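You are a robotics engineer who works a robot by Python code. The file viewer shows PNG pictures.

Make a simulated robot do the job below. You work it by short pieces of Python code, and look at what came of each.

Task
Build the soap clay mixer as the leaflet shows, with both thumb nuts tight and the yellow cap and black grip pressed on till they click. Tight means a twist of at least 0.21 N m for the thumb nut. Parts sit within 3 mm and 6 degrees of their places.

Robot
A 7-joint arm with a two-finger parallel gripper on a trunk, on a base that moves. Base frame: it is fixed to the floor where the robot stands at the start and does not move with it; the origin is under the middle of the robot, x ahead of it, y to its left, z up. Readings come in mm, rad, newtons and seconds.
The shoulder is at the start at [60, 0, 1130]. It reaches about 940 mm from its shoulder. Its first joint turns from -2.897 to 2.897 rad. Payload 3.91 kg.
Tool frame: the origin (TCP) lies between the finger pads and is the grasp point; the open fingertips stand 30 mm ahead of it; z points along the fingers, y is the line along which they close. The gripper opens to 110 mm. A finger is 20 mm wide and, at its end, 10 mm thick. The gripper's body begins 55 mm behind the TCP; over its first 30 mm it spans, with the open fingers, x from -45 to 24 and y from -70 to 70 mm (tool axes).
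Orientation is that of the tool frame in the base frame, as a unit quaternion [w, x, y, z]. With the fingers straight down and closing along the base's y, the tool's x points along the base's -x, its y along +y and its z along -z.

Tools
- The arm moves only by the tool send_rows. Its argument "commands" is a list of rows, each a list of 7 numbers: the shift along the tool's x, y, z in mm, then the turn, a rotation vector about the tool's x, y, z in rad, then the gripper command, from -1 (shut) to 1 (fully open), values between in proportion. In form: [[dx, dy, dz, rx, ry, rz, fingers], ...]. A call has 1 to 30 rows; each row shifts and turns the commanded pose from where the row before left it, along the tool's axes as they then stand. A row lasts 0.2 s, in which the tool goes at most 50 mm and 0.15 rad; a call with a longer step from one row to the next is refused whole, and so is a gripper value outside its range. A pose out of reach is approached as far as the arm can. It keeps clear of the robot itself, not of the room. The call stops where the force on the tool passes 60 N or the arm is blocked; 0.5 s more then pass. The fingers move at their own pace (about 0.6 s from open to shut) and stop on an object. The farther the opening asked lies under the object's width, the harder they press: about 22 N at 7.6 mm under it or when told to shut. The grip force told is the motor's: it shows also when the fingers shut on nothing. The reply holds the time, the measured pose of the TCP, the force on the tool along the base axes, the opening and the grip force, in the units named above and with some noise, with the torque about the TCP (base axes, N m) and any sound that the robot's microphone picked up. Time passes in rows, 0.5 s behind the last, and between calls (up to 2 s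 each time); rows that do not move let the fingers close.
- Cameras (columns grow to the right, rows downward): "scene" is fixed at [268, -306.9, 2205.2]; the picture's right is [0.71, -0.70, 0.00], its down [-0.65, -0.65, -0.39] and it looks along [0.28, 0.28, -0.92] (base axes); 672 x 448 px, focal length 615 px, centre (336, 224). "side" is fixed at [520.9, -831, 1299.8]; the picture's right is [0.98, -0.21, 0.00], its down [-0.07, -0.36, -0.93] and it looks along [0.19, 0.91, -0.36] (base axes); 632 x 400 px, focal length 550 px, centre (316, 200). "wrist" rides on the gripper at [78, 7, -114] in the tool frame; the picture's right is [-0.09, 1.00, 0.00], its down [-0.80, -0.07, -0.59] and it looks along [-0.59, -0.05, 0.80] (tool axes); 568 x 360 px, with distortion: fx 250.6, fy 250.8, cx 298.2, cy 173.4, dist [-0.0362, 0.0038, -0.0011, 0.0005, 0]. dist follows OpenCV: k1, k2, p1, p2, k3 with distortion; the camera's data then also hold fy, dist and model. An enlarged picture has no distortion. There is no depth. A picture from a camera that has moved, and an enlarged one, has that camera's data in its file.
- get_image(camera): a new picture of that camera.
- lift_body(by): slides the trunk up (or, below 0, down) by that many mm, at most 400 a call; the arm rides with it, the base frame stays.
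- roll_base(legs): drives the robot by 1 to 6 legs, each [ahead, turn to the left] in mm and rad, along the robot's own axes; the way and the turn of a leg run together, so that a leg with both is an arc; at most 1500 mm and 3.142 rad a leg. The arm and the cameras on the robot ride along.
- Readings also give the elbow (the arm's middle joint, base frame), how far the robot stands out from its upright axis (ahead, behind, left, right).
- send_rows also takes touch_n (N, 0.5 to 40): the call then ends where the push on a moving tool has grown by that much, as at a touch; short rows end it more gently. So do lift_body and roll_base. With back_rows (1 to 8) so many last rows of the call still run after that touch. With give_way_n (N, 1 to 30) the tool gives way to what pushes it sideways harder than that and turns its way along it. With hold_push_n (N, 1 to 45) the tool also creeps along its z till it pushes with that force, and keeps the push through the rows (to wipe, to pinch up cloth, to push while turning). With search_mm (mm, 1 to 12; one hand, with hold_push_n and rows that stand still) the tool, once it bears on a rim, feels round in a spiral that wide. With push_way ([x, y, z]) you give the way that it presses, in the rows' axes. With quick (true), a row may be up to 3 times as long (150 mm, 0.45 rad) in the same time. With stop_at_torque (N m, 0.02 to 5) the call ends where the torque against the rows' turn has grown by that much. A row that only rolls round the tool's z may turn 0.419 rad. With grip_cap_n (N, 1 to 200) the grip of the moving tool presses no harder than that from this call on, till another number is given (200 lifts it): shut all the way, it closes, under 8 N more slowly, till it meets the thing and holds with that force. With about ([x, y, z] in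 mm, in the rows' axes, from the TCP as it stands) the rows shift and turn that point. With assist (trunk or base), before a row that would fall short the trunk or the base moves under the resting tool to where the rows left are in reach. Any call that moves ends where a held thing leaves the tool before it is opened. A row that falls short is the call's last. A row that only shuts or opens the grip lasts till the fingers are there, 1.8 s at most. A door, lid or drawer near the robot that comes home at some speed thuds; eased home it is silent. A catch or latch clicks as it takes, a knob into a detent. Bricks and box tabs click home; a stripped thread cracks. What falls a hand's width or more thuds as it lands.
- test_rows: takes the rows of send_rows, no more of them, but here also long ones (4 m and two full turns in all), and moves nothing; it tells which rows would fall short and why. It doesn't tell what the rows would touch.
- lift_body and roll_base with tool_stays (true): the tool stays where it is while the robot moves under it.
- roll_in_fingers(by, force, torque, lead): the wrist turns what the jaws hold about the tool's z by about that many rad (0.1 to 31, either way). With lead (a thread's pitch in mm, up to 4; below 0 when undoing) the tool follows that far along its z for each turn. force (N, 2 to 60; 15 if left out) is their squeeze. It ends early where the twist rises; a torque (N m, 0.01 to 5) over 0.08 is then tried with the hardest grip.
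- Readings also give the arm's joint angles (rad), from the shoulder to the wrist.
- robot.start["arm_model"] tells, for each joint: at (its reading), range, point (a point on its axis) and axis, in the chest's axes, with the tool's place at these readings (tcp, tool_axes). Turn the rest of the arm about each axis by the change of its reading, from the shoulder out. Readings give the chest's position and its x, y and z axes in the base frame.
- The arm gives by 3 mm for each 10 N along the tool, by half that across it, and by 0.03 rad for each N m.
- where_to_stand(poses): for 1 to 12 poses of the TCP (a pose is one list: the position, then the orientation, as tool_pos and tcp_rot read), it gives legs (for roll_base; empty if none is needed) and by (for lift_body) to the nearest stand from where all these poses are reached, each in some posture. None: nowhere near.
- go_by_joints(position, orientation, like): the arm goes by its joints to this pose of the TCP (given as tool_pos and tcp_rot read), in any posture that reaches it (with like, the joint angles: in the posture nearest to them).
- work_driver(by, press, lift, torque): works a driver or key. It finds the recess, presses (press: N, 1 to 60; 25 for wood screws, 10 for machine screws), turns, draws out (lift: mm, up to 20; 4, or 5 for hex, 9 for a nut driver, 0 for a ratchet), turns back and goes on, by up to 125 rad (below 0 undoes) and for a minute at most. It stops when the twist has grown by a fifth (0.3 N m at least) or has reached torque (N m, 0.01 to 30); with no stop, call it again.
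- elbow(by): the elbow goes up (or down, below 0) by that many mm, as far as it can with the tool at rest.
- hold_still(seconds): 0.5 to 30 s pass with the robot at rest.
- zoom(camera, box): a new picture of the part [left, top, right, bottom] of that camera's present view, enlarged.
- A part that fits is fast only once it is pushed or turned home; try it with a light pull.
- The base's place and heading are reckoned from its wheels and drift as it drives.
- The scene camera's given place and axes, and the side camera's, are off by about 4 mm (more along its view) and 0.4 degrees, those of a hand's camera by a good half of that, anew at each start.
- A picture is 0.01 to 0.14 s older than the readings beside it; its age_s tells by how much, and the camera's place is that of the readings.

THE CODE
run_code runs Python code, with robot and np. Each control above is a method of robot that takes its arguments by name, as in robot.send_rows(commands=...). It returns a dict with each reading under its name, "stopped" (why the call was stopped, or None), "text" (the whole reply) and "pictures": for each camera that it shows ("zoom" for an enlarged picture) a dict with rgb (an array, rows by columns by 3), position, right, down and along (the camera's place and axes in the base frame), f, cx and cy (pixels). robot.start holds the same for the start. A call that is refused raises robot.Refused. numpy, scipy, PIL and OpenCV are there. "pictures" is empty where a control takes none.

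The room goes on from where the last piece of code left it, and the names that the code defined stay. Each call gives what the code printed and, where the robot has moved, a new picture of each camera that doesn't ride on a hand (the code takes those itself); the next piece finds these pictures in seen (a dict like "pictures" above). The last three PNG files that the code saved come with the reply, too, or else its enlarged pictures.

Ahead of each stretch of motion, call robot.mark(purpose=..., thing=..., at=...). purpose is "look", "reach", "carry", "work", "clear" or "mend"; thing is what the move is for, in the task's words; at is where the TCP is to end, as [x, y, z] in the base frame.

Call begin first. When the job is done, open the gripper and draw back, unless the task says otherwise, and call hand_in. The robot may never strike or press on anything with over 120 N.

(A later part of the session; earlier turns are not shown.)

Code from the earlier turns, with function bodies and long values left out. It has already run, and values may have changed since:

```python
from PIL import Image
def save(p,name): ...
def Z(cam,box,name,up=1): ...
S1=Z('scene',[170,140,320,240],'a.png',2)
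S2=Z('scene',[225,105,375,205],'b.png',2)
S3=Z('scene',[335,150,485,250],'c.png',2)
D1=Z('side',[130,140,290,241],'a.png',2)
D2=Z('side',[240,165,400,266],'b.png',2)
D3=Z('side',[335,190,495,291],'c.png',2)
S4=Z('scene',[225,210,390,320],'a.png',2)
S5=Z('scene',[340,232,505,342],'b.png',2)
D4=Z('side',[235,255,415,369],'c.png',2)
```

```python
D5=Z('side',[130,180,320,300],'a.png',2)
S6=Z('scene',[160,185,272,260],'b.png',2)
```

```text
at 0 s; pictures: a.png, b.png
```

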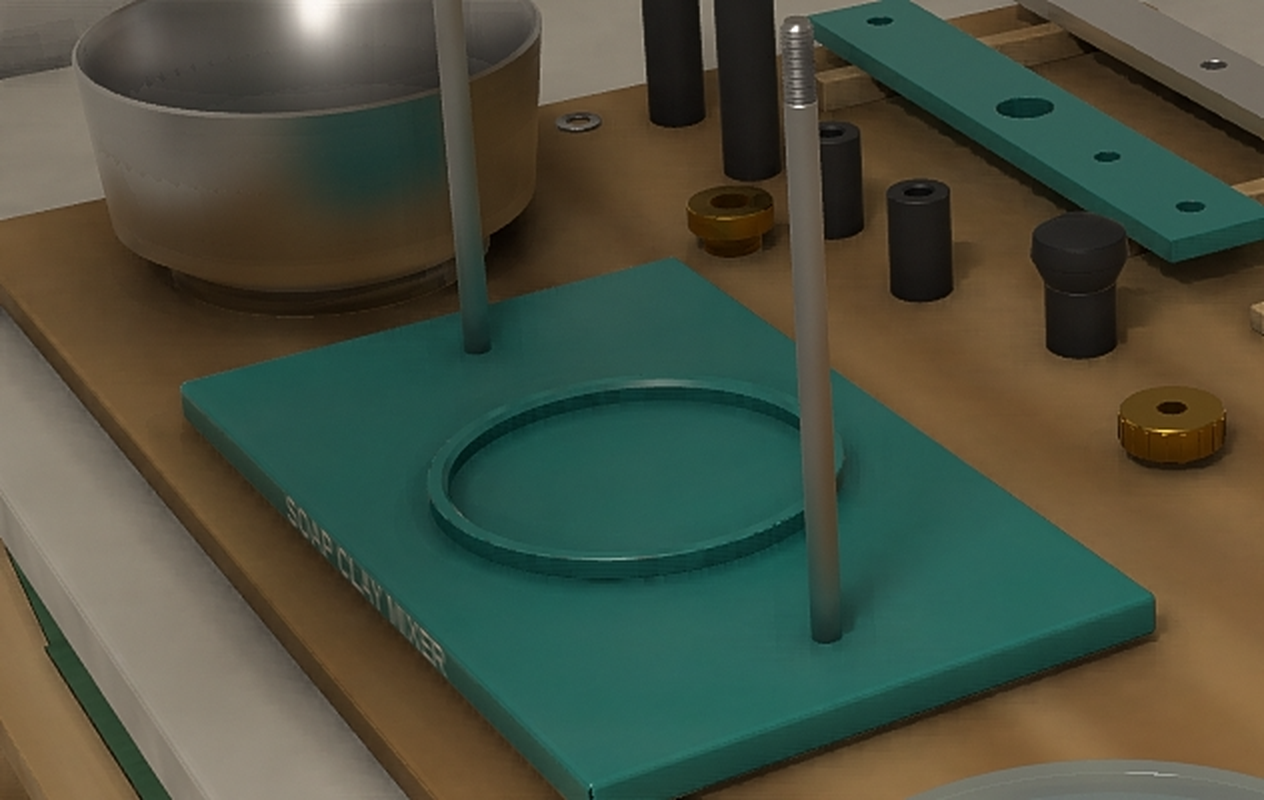

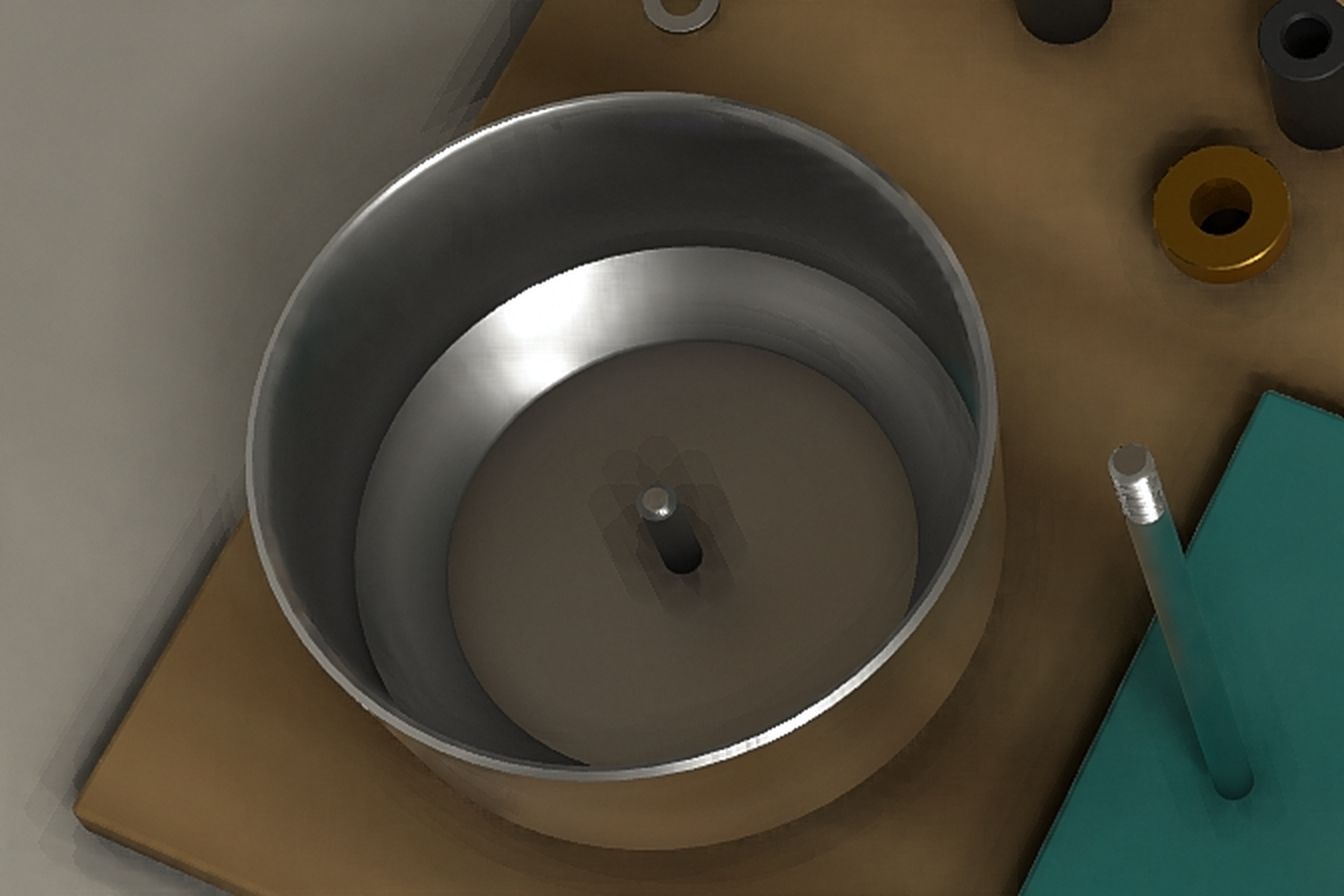

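```python
import cv2
from scipy.spatial.transform import Rotation as Rot
from scipy.optimize import least_squares
np.set_printoptions(precision=2,suppress=True,linewidth=150)
def ray(p,u,v,up=2):
    u/=up; v/=up
    d=p['right']*(u-p['cx'])/p['f']+p['down']*(v-p['cy'])/p.get('fy',p['f'])+p['along']
    return np.array(p['position'],float),d/np.linalg.norm(d)
def tri(rays):
    A=np.zeros((3,3));b=np.zeros(3)
    for o,d in rays:
        M=np.eye(3)-np.outer(d,d);A+=M;b+=M@o
    x=np.linalg.solve(A,b)
    return x,[np.linalg.norm((np.eye(3)-np.outer(d,d))@(x-o)) for o,d in rays]
PTS={
'long1':((S1,457,164),(D1,786,153)),'long2':((S1,659,246),(D1,877,207)),
'short1':((S1,888,430),(D1,988,471)),'short2':((S1,1089,512),(D1,1091,542)),
'bush':((S1,824,557),(D1,868,554)),'washA':((S1,419,401),(D1,686,460)),
'tealL':((S2,145,370),(D2,175,143)),'tealC':((S2,480,502),(D2,348,246)),'tealP':((S2,656,573),(D2,445,304)),'tealR':((S2,823,639),(D2,544,364)),
'greyL':((S2,269,158),(D2,391,98)),'greyC':((S2,600,287),(D2,571,195)),'greyP':((S2,773,354),(D2,674,250)),'greyR':((S2,938,419),(D2,778,305)),
'washB':((S2,1020,705),(D2,687,463)),'cap':((S2,1190,800),(D2,778,526)),'grip':((S2,840,835),(D2,412,390)),
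'crankH':((S3,286,136),(D3,258,220)),'crankP':((S3,475,191),(D3,400,258)),
'nut1':((S3,94,630),(D2,522,602)),'nut2':((S3,559,659),(D3,213,549)),'redpeg':((S3,342,713),(D2,705,708)),
'pinion':((S3,757,211),(D3,574,49)),'paddle':((S3,1142,368),(D3,892,146)),
'gear':((S5,749,182),(D4,1021,229)),'lid':((S5,523,635),(D4,425,416)),
'rodL':((S4,240,111),(D1,513,95)),'rodR':((S4,992,396),(D1,946,341)),
'bFL':((S4,333,64),(D5,676,258)),'bFR':((S4,1181,383),(D5,1154,595)),'bNL':((S4,104,538),(D5,183,386)),'bNR':((S4,978,880),(D5,592,788)),
'rodLb':((S4,310,329),(D5,477,347)),'rodRb':((S4,986,589),(D5,826,636)),
}
P0={}
for k,v in PTS.items():
    x,e=tri([ray(*a) for a in v]);P0[k]=x;print(k,x,np.round(e[0]*2,2))
```

```text
long1 [576.54 391.56 928.97] 1.69
long2 [598.29 335.88 928.59] 1.7
short1 [620.81 280.18 868.72] 1.2
short2 [642.34 224.09 868.44] 1.91
bush [586.97 271.85 850.52] 2.09
washA [542.34 392.69 835.89] 2.57
tealL [652.84 422.52 855.03] 2.18
tealC [691.34 325.33 854.57] 2.2
tealP [710.72 274.49 854.8 ] 2.24
tealR [729.46 227.43 854.23] 2.3
greyL [724.22 450.01 855.27] 1.94
greyC [762.27 352.19 855.12] 2.17
greyP [782.13 302.08 854.86] 2.05
greyR [800.71 254.44 854.83] 1.64
washB [757.63 178.63 843.61] 2.07
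cap [768.11 123.37 849.33] 2.03
grip [685.18 174.6  872.33] 2.92
crankH [839.07 161.52 856.39] 1.66
crankP [859.73 109.88 865.86] 1.43
nut1 [697.88  95.83 848.25] 2.09
nut2 [780.59   2.43 847.95] 1.81
redpeg [727.98  32.33 848.23] 1.72
pinion [869.18  28.53 951.21] 1.31
paddle [898.16 -72.87 965.59] 0.84
gear [ 777.94 -109.45  855.13] 1.96
lid [ 634.04 -154.5   854.03] 2.39
rodL [ 504.31  176.69 1012.33] 1.56
rodR [ 587.33  -15.3  1011.68] 1.45
bFL [566.64 235.57 847.26] 1.77
bFR [672.71 -10.54 847.03] 1.97
bNL [421.12 172.21 846.6 ] 2.75
bNR [527.46 -72.56 845.38] 3.23
rodLb [504.99 177.51 848.69] 2.63
rodRb [588.28 -15.01 847.39] 3.01
at 0 s; pictures: none, as the robot has not moved
```

```python
S7=Z('scene',[60,220,402,448],'a.png',2)
D6=Z('side',[0,150,395,400],'b.png',2)
for i in range(4):
    r=robot.get_image(camera='wrist'); print({k:v for k,v in r.items() if k not in('pictures',)}, r['pictures']['wrist']['position'])
def onz(p,u,v,z,up=2):
    o,d=ray(p,u,v,up); return o+d*(z-o[2])/d[2]
sc=robot.start['pictures']['scene']
for uv in [(103,238),(468,410),(246,16)]: print(onz(sc,*uv,824,1))
for uv in [(166,253),(424,365),(489,202),(250,110)]: print(onz(sc,*uv,834,1))
```

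```text
{'stopped': None, 'text': 'taken', 'taken': ''} [ 284.5 -194.6 1192.8]
{'stopped': None, 'text': 'taken', 'taken': ''} [ 284.5 -194.6 1192.8]
{'stopped': None, 'text': 'taken', 'taken': ''} [ 284.5 -194.6 1192.8]
{'stopped': None, 'text': 'taken', 'taken': ''} [ 284.5 -194.6 1192.8]
[257.2  482.56 824.  ]
[ 578.42 -398.95  824.  ]
[954.87 751.59 824.  ]
[340.66 340.28 834.  ]
[ 580.19 -267.68  834.  ]
[ 989.22 -113.64  834.  ]
[749.01 500.41 834.  ]
at 0 s; pictures: a.png, b.png
```

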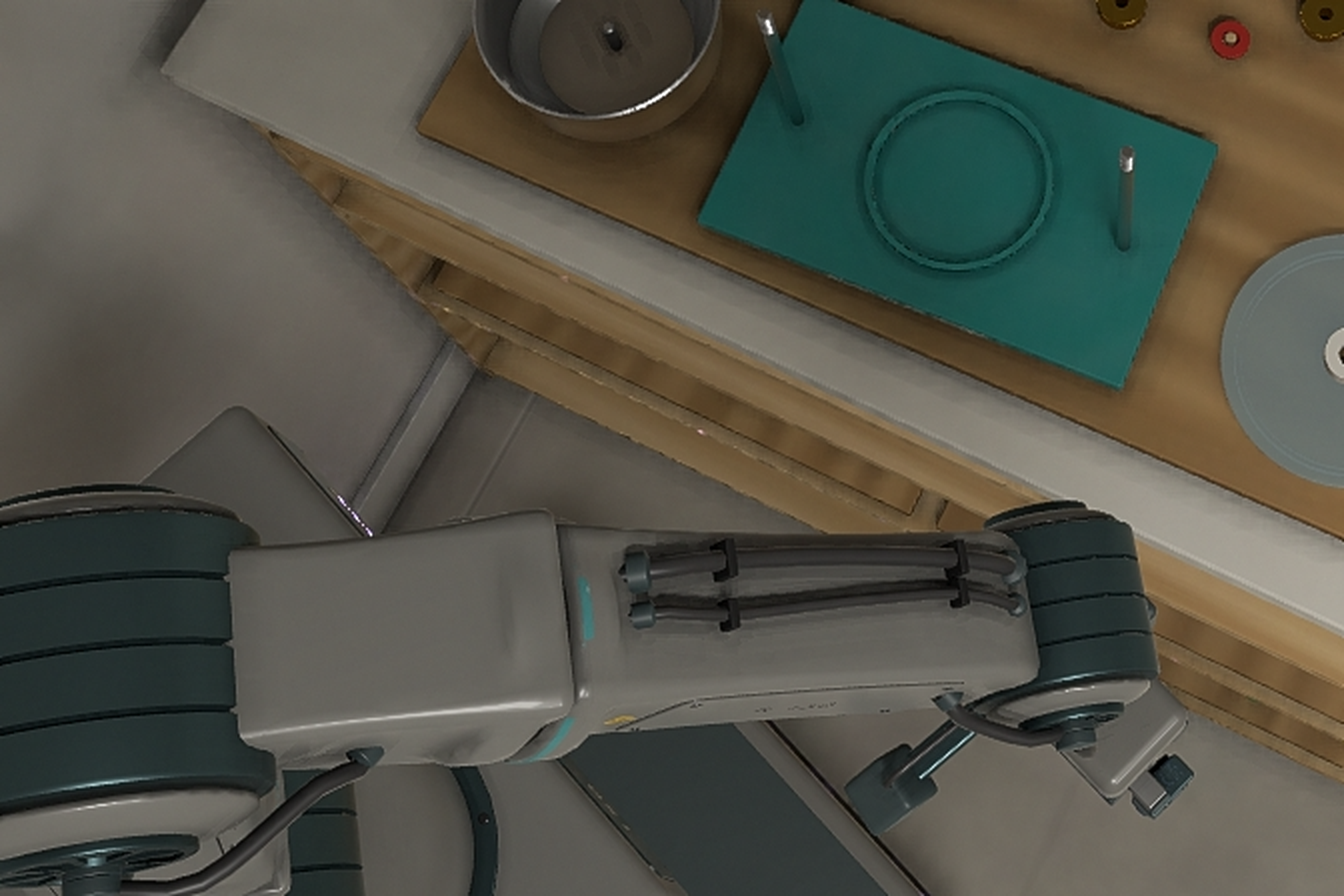

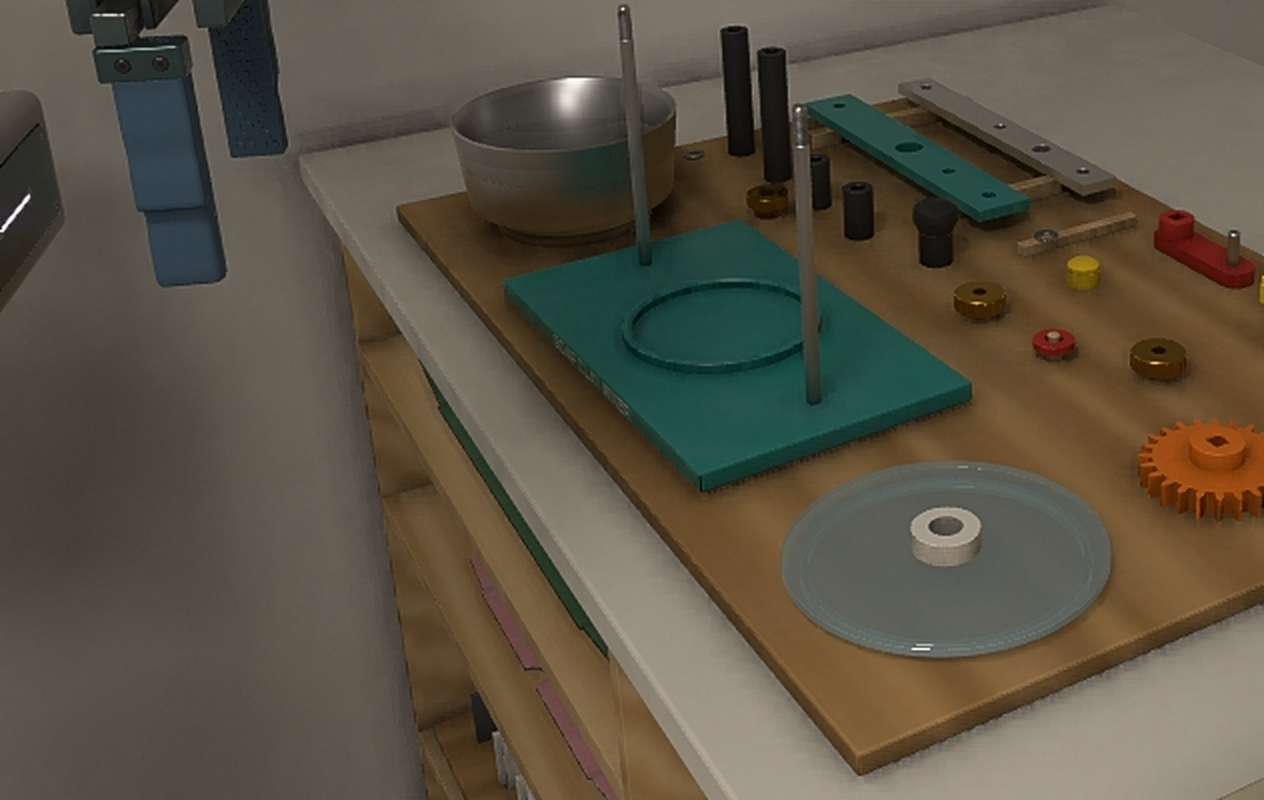

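```python
def Rdown(psi,tilt=0.0,roll=0.0):
    # psi: heading (deg) that the wrist camera faces; tilt: fingers lean forward (about closing axis); roll: about tool x
    R=Rot.from_euler('z',psi,degrees=True)*Rot.from_quat([0,1,0,0])*Rot.from_euler('y',-tilt,degrees=True)*Rot.from_euler('x',roll,degrees=True)
    return R
def q_of(R):
    q=R.as_quat(); return [q[3],q[0],q[1],q[2]]
def R_of(q): return Rot.from_quat([q[1],q[2],q[3],q[0]])
print(Rdown(0,10).as_matrix())
for z in (150,200,250,300): print(z,onz(S7,240,408,z),onz(S7,270,425,z),onz(S7,920,890,z))
print('cab floor',onz(S7,485,368,0),onz(S7,820,533,0),'wall',onz(S7,470,370,0),onz(S7,385,530,0))
poses=[[898,-73,985]+q_of(Rdown(21.5)),[898,-73,1030]+q_of(Rdown(21.5)),[762,352,877]+q_of(Rdown(111.5)),[869,28,970]+q_of(Rdown(21.5)),[546,81,1150]+q_of(Rdown(21.5)),[450,300,920]+q_of(Rdown(21.5)),[839,161,870]+q_of(Rdown(111.5))]
print(robot.where_to_stand(poses=poses))
```

```text
[[-0.98  0.    0.17]
 [ 0.    1.    0.  ]
 [-0.17  0.   -0.98]]
150 [107.97 568.72 150.  ] [117.31 538.51 150.  ] [ 256.93 -130.9   150.  ]
200 [111.87 547.42 200.  ] [120.98 517.94 200.  ] [ 257.2  -135.19  200.  ]
250 [115.76 526.12 250.  ] [124.65 497.37 250.  ] [ 257.47 -139.47  250.  ]
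300 [119.65 504.81 300.  ] [128.31 476.8  300.  ] [ 257.74 -143.75  300.  ]
cab floor [281.81 502.38   0.  ] [400.72 168.69   0.  ] wall [270.65 510.73   0.  ] [121.59 448.88   0.  ]
{'stopped': None, 'text': 'legs: None\nby: None', 'legs': None, 'by': None, 'pictures': {}}
at 0 s; pictures: scene, side
```

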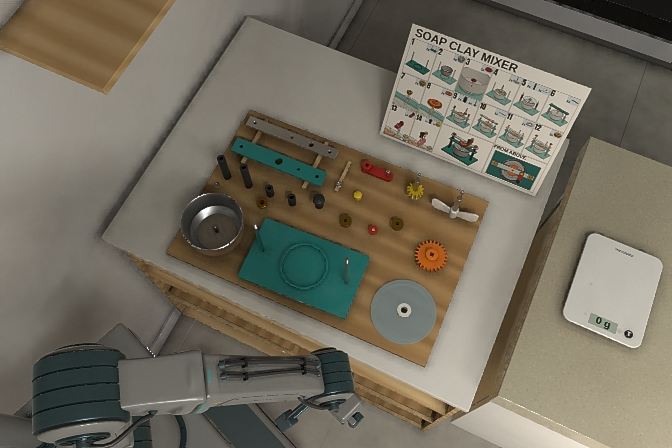

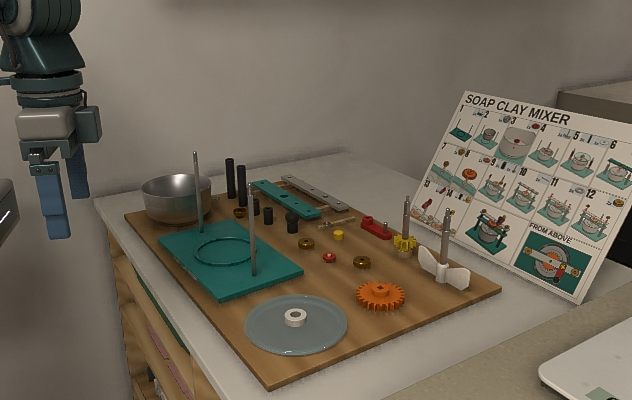

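```python
S8=Z('scene',[0,290,237,448],'a.png',2)
for z in (800,900,1000,1100,1200): print(z,onz(S7,240,408,z),onz(S7,270,425,z),onz(S7,370,530,z),onz(S7,150,480,z))
print(onz(S7,775,725,250),onz(S7,920,890,250))
for p in poses: print(np.round(p[:3]),robot.where_to_stand(poses=[p])['text'])
```

```text
800 [158.58 291.79 800.  ] [164.97 271.13 800.  ] [168.53 180.81 800.  ] [ 95.33 294.25 800.  ]
900 [166.37 249.18 900.  ] [172.3  229.99 900.  ] [175.61 146.11 900.  ] [107.62 251.47 900.  ]
1000 [ 174.16  206.58 1000.  ] [ 179.64  188.86 1000.  ] [ 182.69  111.4  1000.  ] [ 119.9   208.69 1000.  ]
1100 [ 181.94  163.97 1100.  ] [ 186.97  147.72 1100.  ] [ 189.77   76.69 1100.  ] [ 132.19  165.91 1100.  ]
1200 [ 189.73  121.37 1200.  ] [ 194.3   106.59 1200.  ] [ 196.85   41.98 1200.  ] [ 144.48  123.13 1200.  ]
[260.1   28.79 250.  ] [ 257.47 -139.47  250.  ]
[898 -73 985] legs: [[0.0, -0.927], [375.0, 0.0], [0.0, 1.189]]
by: 0.0
[ 898  -73 1030] legs: [[0.0, -0.927], [375.0, 0.0], [0.0, 1.189]]
by: 0.0
[762 352 877] legs: [[0.0, 0.785], [106.1, 0.0], [0.0, -0.524]]
by: 0.0
[869  28 970] legs: [[0.0, -0.464], [167.7, 0.0], [0.0, 0.726]]
by: 0.0
[ 546   81 1150] legs: []
by: 0.0
[450 300 920] legs: []
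by: 0.0
[839 161 870] legs: [[0.0, -0.464], [167.7, 0.0], [0.0, 0.726]]
by: 0.0
at 0 s; pictures: scene, side, a.png
```

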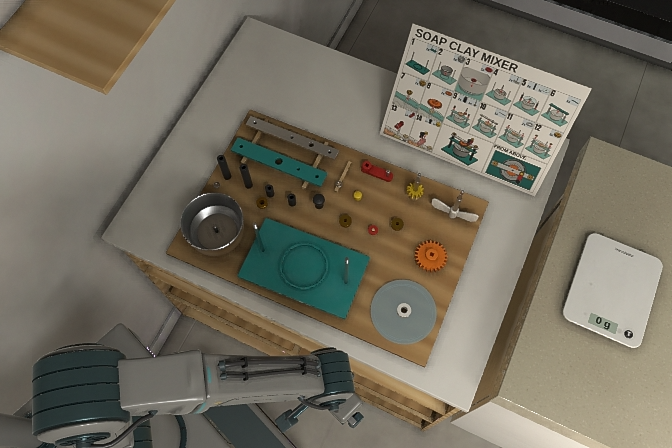

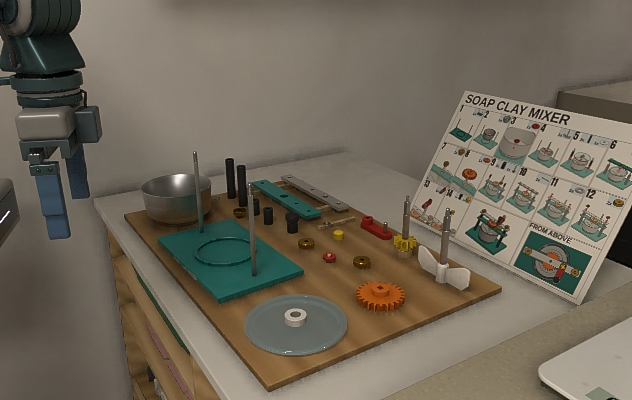

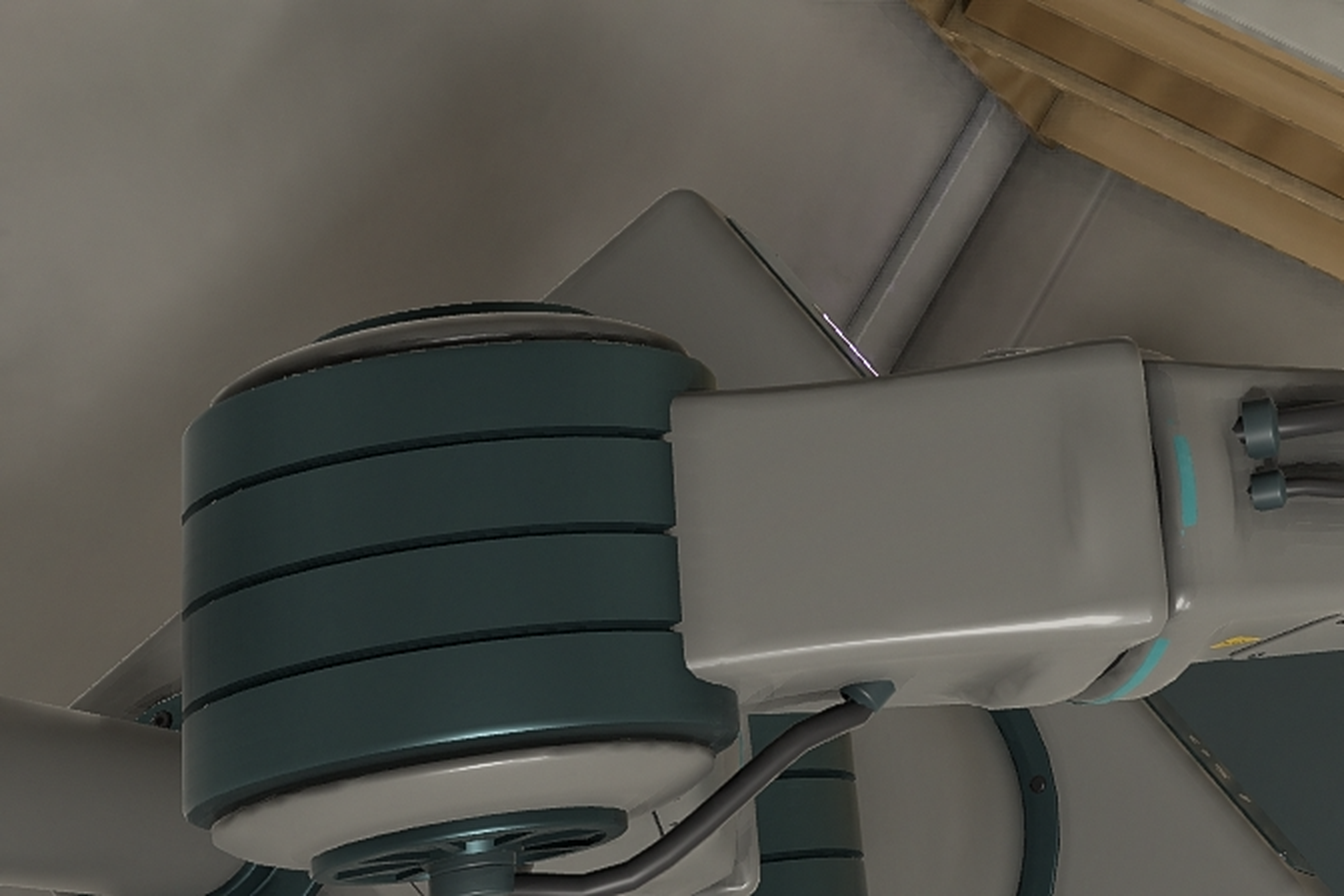

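```python
import pickle,time
SZ={'scene':(672,448),'side':(632,400),'wrist':(568,360)}
def mosaic(cam,box,k=6):
    W,H=SZ[cam]; tw,th=W/k,H/k
    nx=int(np.ceil((box[2]-box[0])/(tw*0.94))); ny=int(np.ceil((box[3]-box[1])/(th*0.94)))
    xs=np.linspace(box[0],max(box[0],box[2]-tw),nx) if nx>1 else [ (box[0]+box[2]-tw)/2 ]
    ys=np.linspace(box[1],max(box[1],box[3]-th),ny) if ny>1 else [ (box[1]+box[3]-th)/2 ]
    tiles=[robot.zoom(camera=cam,box=[float(x),float(y),float(x+tw),float(y+th)])['pictures']['zoom'] for y in ys for x in xs]
    return tiles
t0=time.time()
TS=mosaic('scene',[160,100,500,372]); TD=mosaic('side',[120,140,510,395])
print(time.time()-t0)
for t in TS[:6]+TD[:3]: print({k:(v if k!='rgb' else v.shape) for k,v in t.items()})
```

```text
18.33060312271118
{'position': array([ 268. , -306.9, 2205.2]), 'right': array([ 0.71, -0.7 ,  0.  ]), 'down': array([-0.65, -0.65, -0.39]), 'along': array([ 0.28,  0.28, -0.92]), 'f': 3691.0, 'cx': 1055.7, 'cy': 743.7, 'age_s': 0.091, 'rgb': (448, 672, 3)}
{'position': array([ 268. , -306.9, 2205.2]), 'right': array([ 0.71, -0.7 ,  0.  ]), 'down': array([-0.65, -0.65, -0.39]), 'along': array([ 0.28,  0.28, -0.92]), 'f': 3691.0, 'cx': 599.9, 'cy': 743.7, 'age_s': 0.091, 'rgb': (448, 672, 3)}
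{'position': array([ 268. , -306.9, 2205.2]), 'right': array([ 0.71, -0.7 ,  0.  ]), 'down': array([-0.65, -0.65, -0.39]), 'along': array([ 0.28,  0.28, -0.92]), 'f': 3691.0, 'cx': 144.1, 'cy': 743.7, 'age_s': 0.091, 'rgb': (448, 672, 3)}
{'position': array([ 268. , -306.9, 2205.2]), 'right': array([ 0.71, -0.7 ,  0.  ]), 'down': array([-0.65, -0.65, -0.39]), 'along': array([ 0.28,  0.28, -0.92]), 'f': 3691.0, 'cx': -311.7, 'cy': 743.7, 'age_s': 0.091, 'rgb': (448, 672, 3)}
{'position': array([ 268. , -306.9, 2205.2]), 'right': array([ 0.71, -0.7 ,  0.  ]), 'down': array([-0.65, -0.65, -0.39]), 'along': array([ 0.28,  0.28, -0.92]), 'f': 3692.6, 'cx': 1056.0, 'cy': 349.4, 'age_s': 0.091, 'rgb': (448, 672, 3)}
{'position': array([ 268. , -306.9, 2205.2]), 'right': array([ 0.71, -0.7 ,  0.  ]), 'down': array([-0.65, -0.65, -0.39]), 'along': array([ 0.28,  0.28, -0.92]), 'f': 3692.6, 'cx': 600.0, 'cy': 349.4, 'age_s': 0.091, 'rgb': (448, 672, 3)}
{'position': array([ 520.9, -831. , 1299.8]), 'right': array([ 0.98, -0.21,  0.  ]), 'down': array([-0.07, -0.36, -0.93]), 'along': array([ 0.19,  0.91, -0.36]), 'f': 3295.3, 'cx': 1175.7, 'cy': 359.8, 'age_s': 0.118, 'rgb': (400, 632, 3)}
{'position': array([ 520.9, -831. , 1299.8]), 'right': array([ 0.98, -0.21,  0.  ]), 'down': array([-0.07, -0.36, -0.93]), 'along': array([ 0.19,  0.91, -0.36]), 'f': 3295.3, 'cx': 606.6, 'cy': 359.8, 'age_s': 0.118, 'rgb': (400, 632, 3)}
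{'position': array([ 520.9, -831. , 1299.8]), 'right': array([ 0.98, -0.21,  0.  ]), 'down': array([-0.07, -0.36, -0.93]), 'along': array([ 0.19,  0.91, -0.36]), 'f': 3295.3, 'cx': 37.4, 'cy': 359.8, 'age_s': 0.118, 'rgb': (400, 632, 3)}
at 0 s; pictures: 072_zoom.png, 073_zoom.png, 074_zoom.png
```

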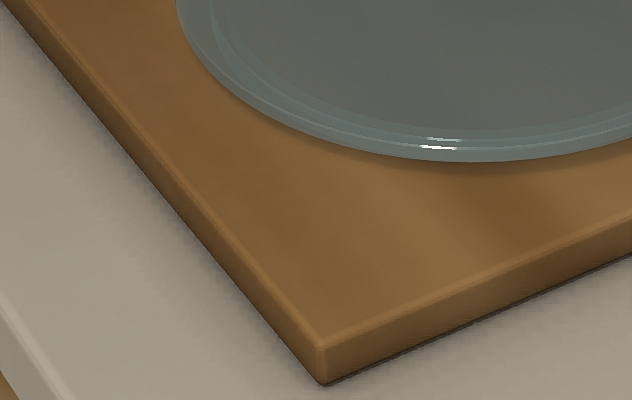

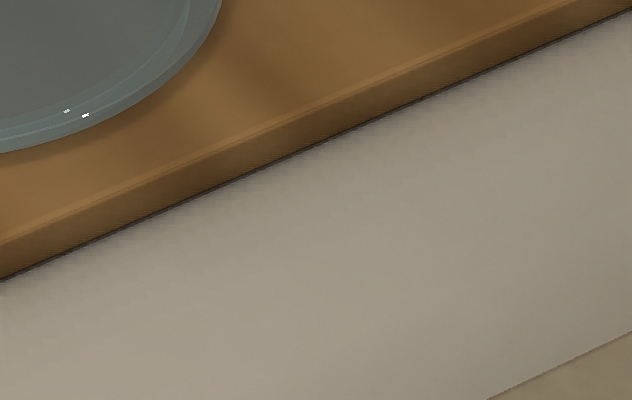

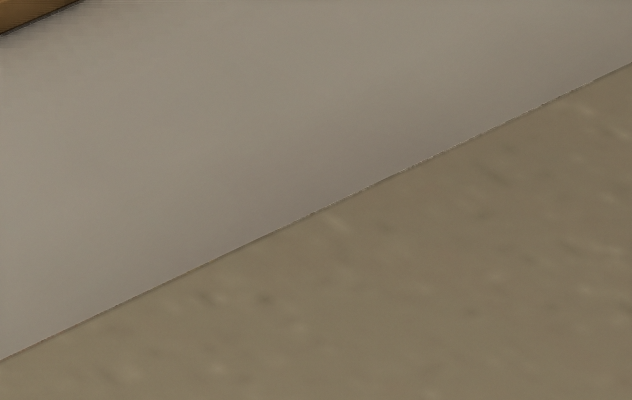

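```python
def stitch(tiles):
    f=tiles[0]['f']; 
    ext=[]
    for t in tiles:
        H,W=t['rgb'].shape[:2]; s=f/t['f']
        ext.append([(-t['cx'])*s,(-t['cy'])*s,(W-1-t['cx'])*s,(H-1-t['cy'])*s])
    ext=np.array(ext); x0,y0=ext[:,0].min(),ext[:,1].min(); Wt=int(ext[:,2].max()-x0)+1;Ht=int(ext[:,3].max()-y0)+1
    acc=np.zeros((Ht,Wt,3),np.float32);ws=np.zeros((Ht,Wt),np.float32)
    for t in tiles:
        H,W=t['rgb'].shape[:2]; s=f/t['f']; sy=f/t.get('fy',t['f'])
        M=np.array([[s,0,-t['cx']*s-x0],[0,sy,-t['cy']*sy-y0]])
        w=np.minimum.outer(np.minimum(np.arange(H)+.1,H-.9-np.arange(H)),np.minimum(np.arange(W)+.1,W-.9-np.arange(W))).astype(np.float32)**2
        wi=cv2.warpAffine(w,M,(Wt,Ht)); acc+=cv2.warpAffine(t['rgb'].astype(np.float32),M,(Wt,Ht),flags=cv2.INTER_CUBIC,borderMode=cv2.BORDER_REPLICATE)*wi[...,None]; ws+=wi
    p={k:tiles[0][k] for k in('position','right','down','along')}
    p.update(f=f,cx=-x0,cy=-y0,rgb=np.clip(acc/np.maximum(ws,1e-6)[...,None],0,255).astype(np.uint8))
    return p
MS=stitch(TS);MD=stitch(TD);MS['cam']='scene';MD['cam']='side'
print(MS['rgb'].shape,MD['rgb'].shape)
pickle.dump((MS,MD),open('mos.pkl','wb'))
G0=Z('side',[0,110,205,240],'a.png',2)
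G1=Z('wrist',[100,60,500,313],'b.png',2)
print({k:(v if k!='rgb' else v.shape) for k,v in G1.items()})
G2=Z('wrist',[110,120,252,210],'c.png',2)
print({k:(v if k!='rgb' else v.shape) for k,v in G2.items()})
```

```text
(1631, 2039, 3) (1529, 2339, 3)
{'position': array([ 284.5, -194.6, 1192.8]), 'right': array([ 0.09,  1.  , -0.  ]), 'down': array([ 0.8 , -0.07,  0.59]), 'along': array([ 0.59, -0.05, -0.81]), 'f': 343.0, 'cx': 281.7, 'cy': 159.2, 'age_s': 0.024, 'rgb': (357, 568, 3)}
{'position': array([ 284.5, -194.6, 1192.8]), 'right': array([ 0.09,  1.  , -0.  ]), 'down': array([ 0.8 , -0.07,  0.59]), 'along': array([ 0.59, -0.05, -0.81]), 'f': 973.8, 'cx': 747.6, 'cy': 211.3, 'age_s': 0.024, 'rgb': (357, 568, 3)}
at 0 s; pictures: a.png, b.png, c.png
```

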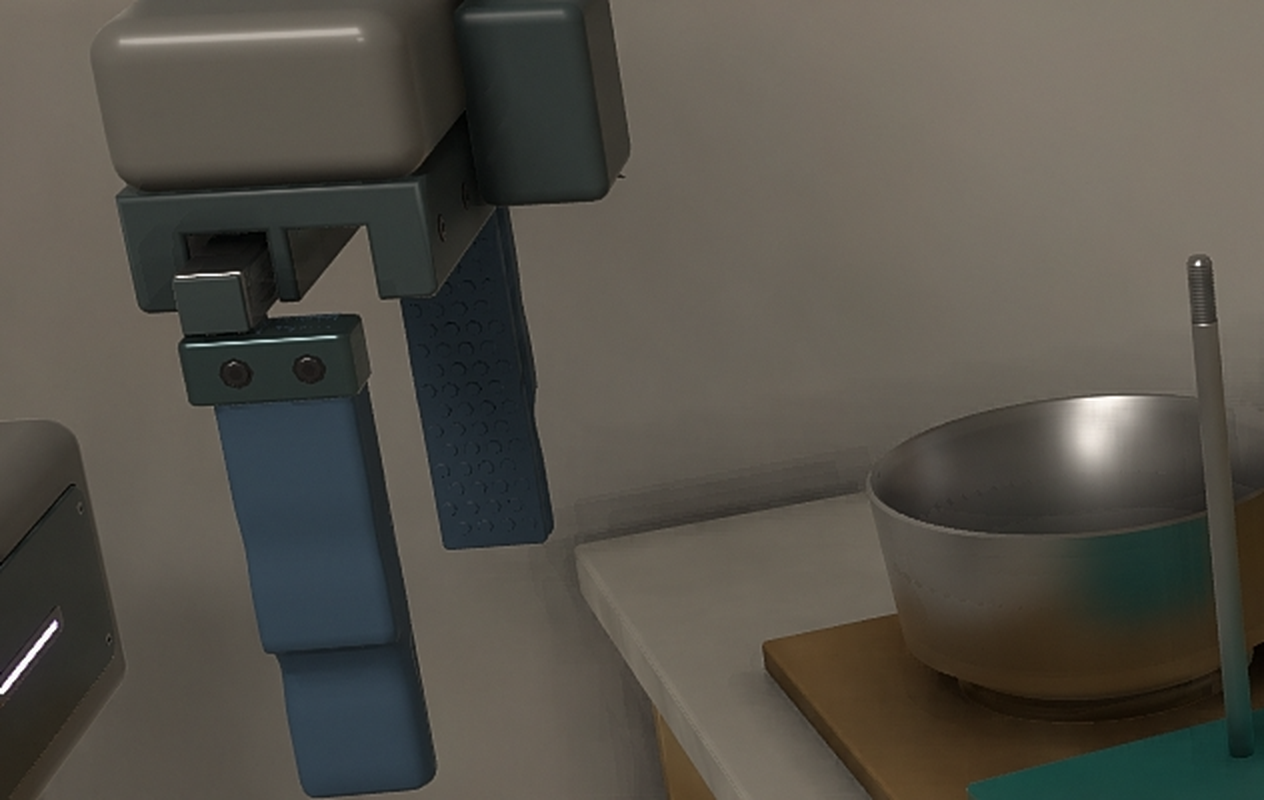

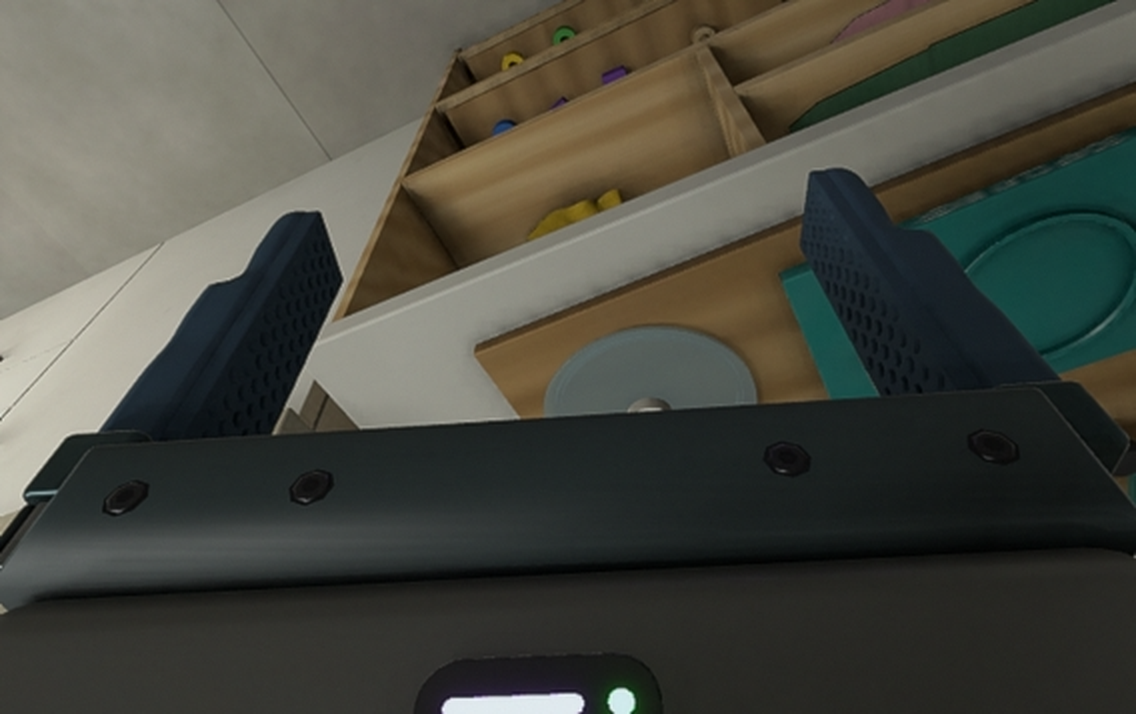

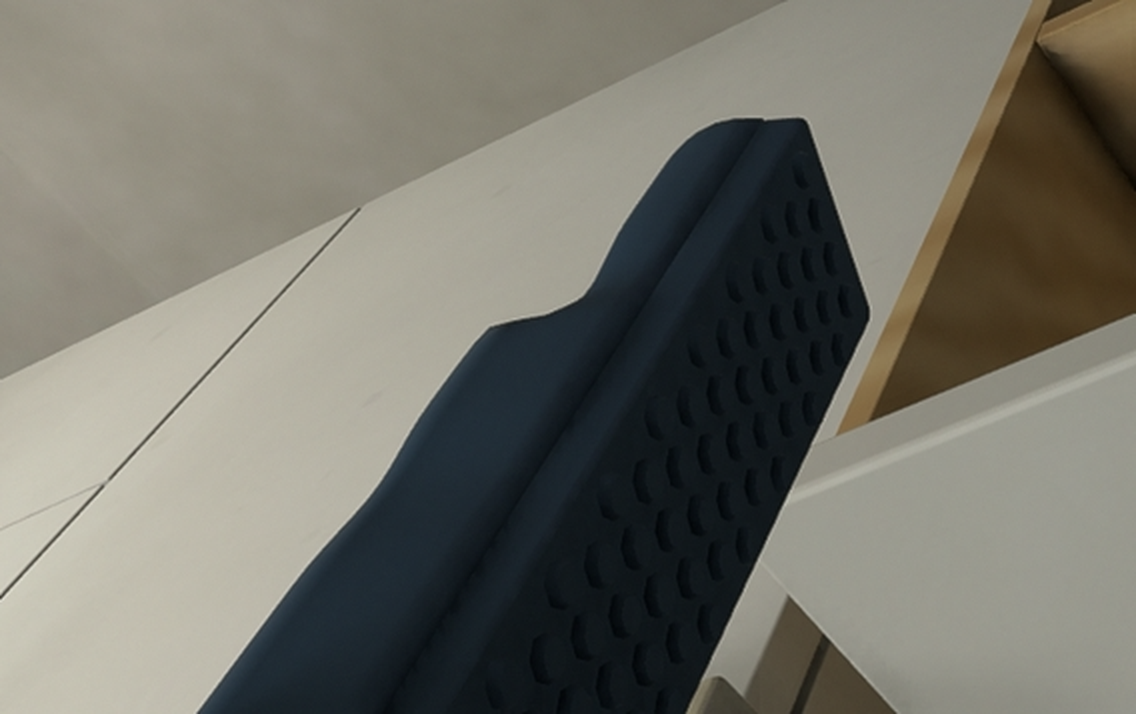

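```python
GW0=stitch(mosaic('wrist',[170,100,440,200]));GW0['cam']='wrist'
GD0=stitch(mosaic('side',[10,150,110,250]));GD0['cam']='side'
Image.fromarray(GW0['rgb']).save('a.png')
R0=robot.start
robot.mark(purpose='reach',thing='the parts on the board',at=[548,-52,1077])
r=robot.roll_base(legs=[[65,0],[75,0.35]])
print(r['text']); print(r.keys())
```

```text
t: 2.5
tool_pos: [547.3, -52.8, 1077.5]
tcp_rot: [0.0, -0.173, 0.985, 0.001]
ft_force: [-0.2, -0.2, 0.8]
moment: [0.0, 0.03, 0.01]
grip_width: 110.0
grip_force: 0.0
joint angles: [0.559, 0.131, -0.031, 2.218, 0.005, 0.791, -0.593]
elbow: [279.4, 15.2, 1501.5]
trunk travel left (down, up): [-575.0, 35.0]
robot x, y, heading: [139.4, 14.1, 0.346]
stands out: [421.0, 256.0, 258.0, 271.0]
chest position: [138.0, 13.2, 1130.7]
chest axes: [[0.9405, 0.3397, 0.0002], [-0.3397, 0.9405, 0.0], [-0.0002, -0.0001, 1.0]]
dict_keys(['stopped', 'text', 't', 'tool_pos', 'tcp_rot', 'ft_force', 'moment', 'grip_width', 'grip_force', 'joint angles', 'elbow', 'trunk travel left (down, up)', 'robot x, y, heading', 'stands out', 'chest position', 'chest axes', 'pictures'])
at 2 s; pictures: scene, side, a.png
```

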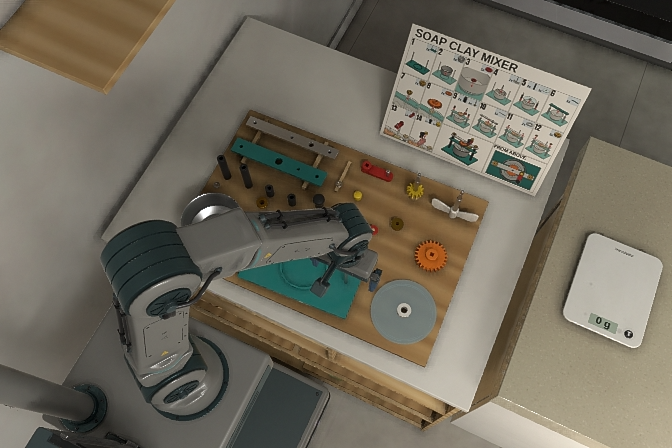

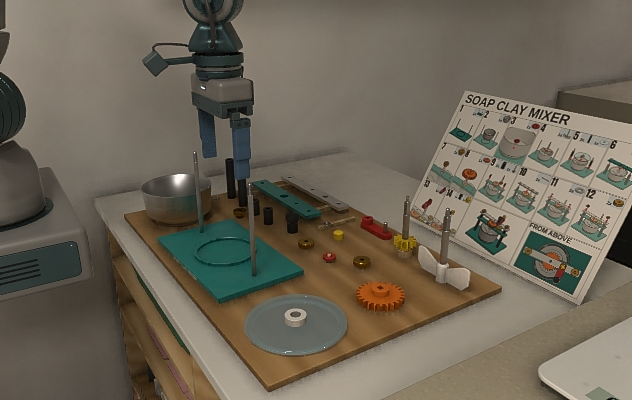

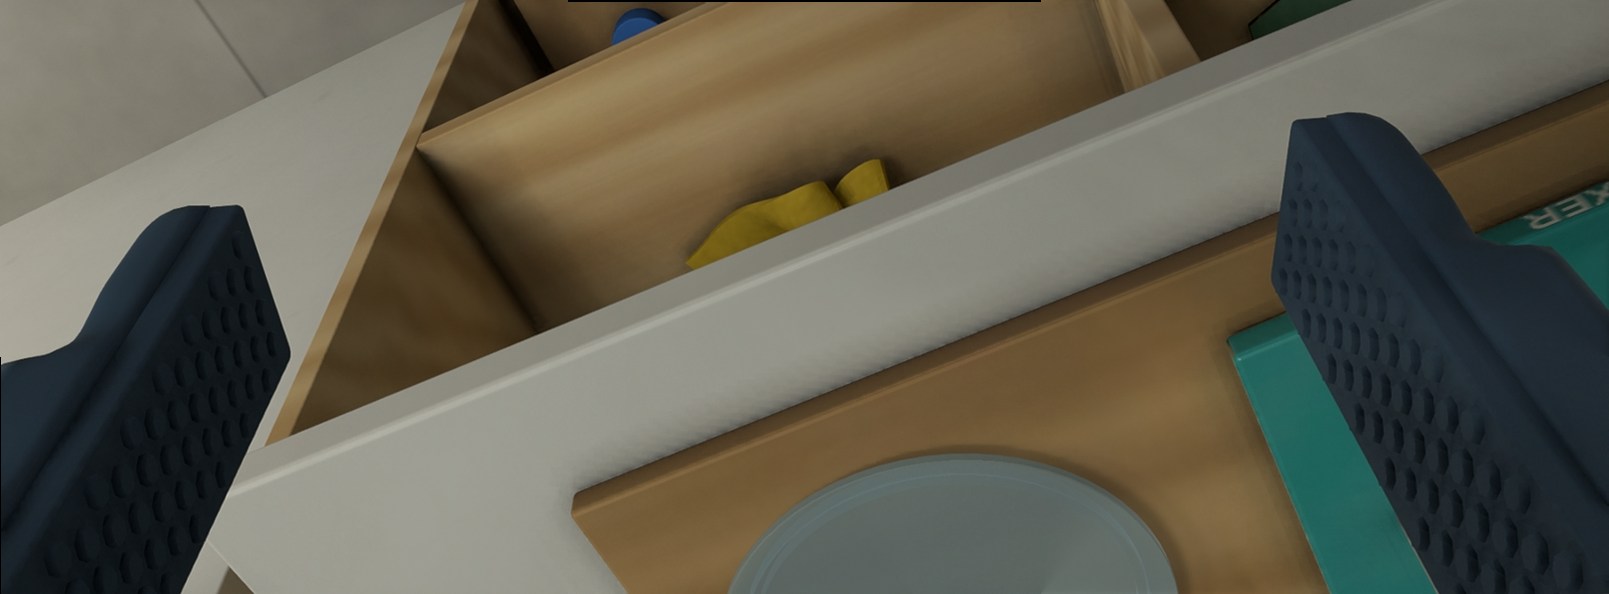

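```python
LAST=r
def wmos(box,k=6):
    p=stitch(mosaic('wrist',box,k));p['cam']='wrist';p['read']=(np.array(LAST['tool_pos']),np.array(LAST['tcp_rot']));return p
W1=wmos([60,30,568,215],4)
print(W1['rgb'].shape,W1['position'],W1['f'],W1['cx'],W1['cy'])
Image.fromarray(W1['rgb']).save('a.png')
GD1=stitch(mosaic('side',[170,110,275,185]));GD1['cam']='side'
Image.fromarray(GD1['rgb']).resize((GD1['rgb'].shape[1]*2,GD1['rgb'].shape[0]*2),Image.LANCZOS).save('b.png')
def camR(p): return np.array([p['right'],p['down'],p['along']]).T
np.set_printoptions(precision=4)
for p,rr in ((GW0,R0),(W1,r)):
    Rt=R_of(rr['tcp_rot']); print(Rt.inv().apply(p['position']-np.array(rr['tool_pos']))); print(Rt.as_matrix().T@camR(p))
print(r['tcp_rot'],r['tool_pos'],r['joint angles'])
np.set_printoptions(precision=2)
```

```text
(728, 1988, 3) [ 471.1  -72.9 1194. ] 938.0 930.4 561.7875876956286
[  77.7    6.6 -115.6]
[[-0.0885 -0.8018 -0.5909]
 [ 0.9961 -0.0706 -0.0534]
 [ 0.0012 -0.5933  0.805 ]]
[  78.4484    7.2982 -116.513 ]
[[-0.0896 -0.8019 -0.5909]
 [ 0.996  -0.072  -0.0533]
 [ 0.0003 -0.5932  0.8051]]
[0.0, -0.173, 0.985, 0.001] [547.3, -52.8, 1077.5] [0.559, 0.131, -0.031, 2.218, 0.005, 0.791, -0.593]
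at 2 s; pictures: a.png, b.png
```

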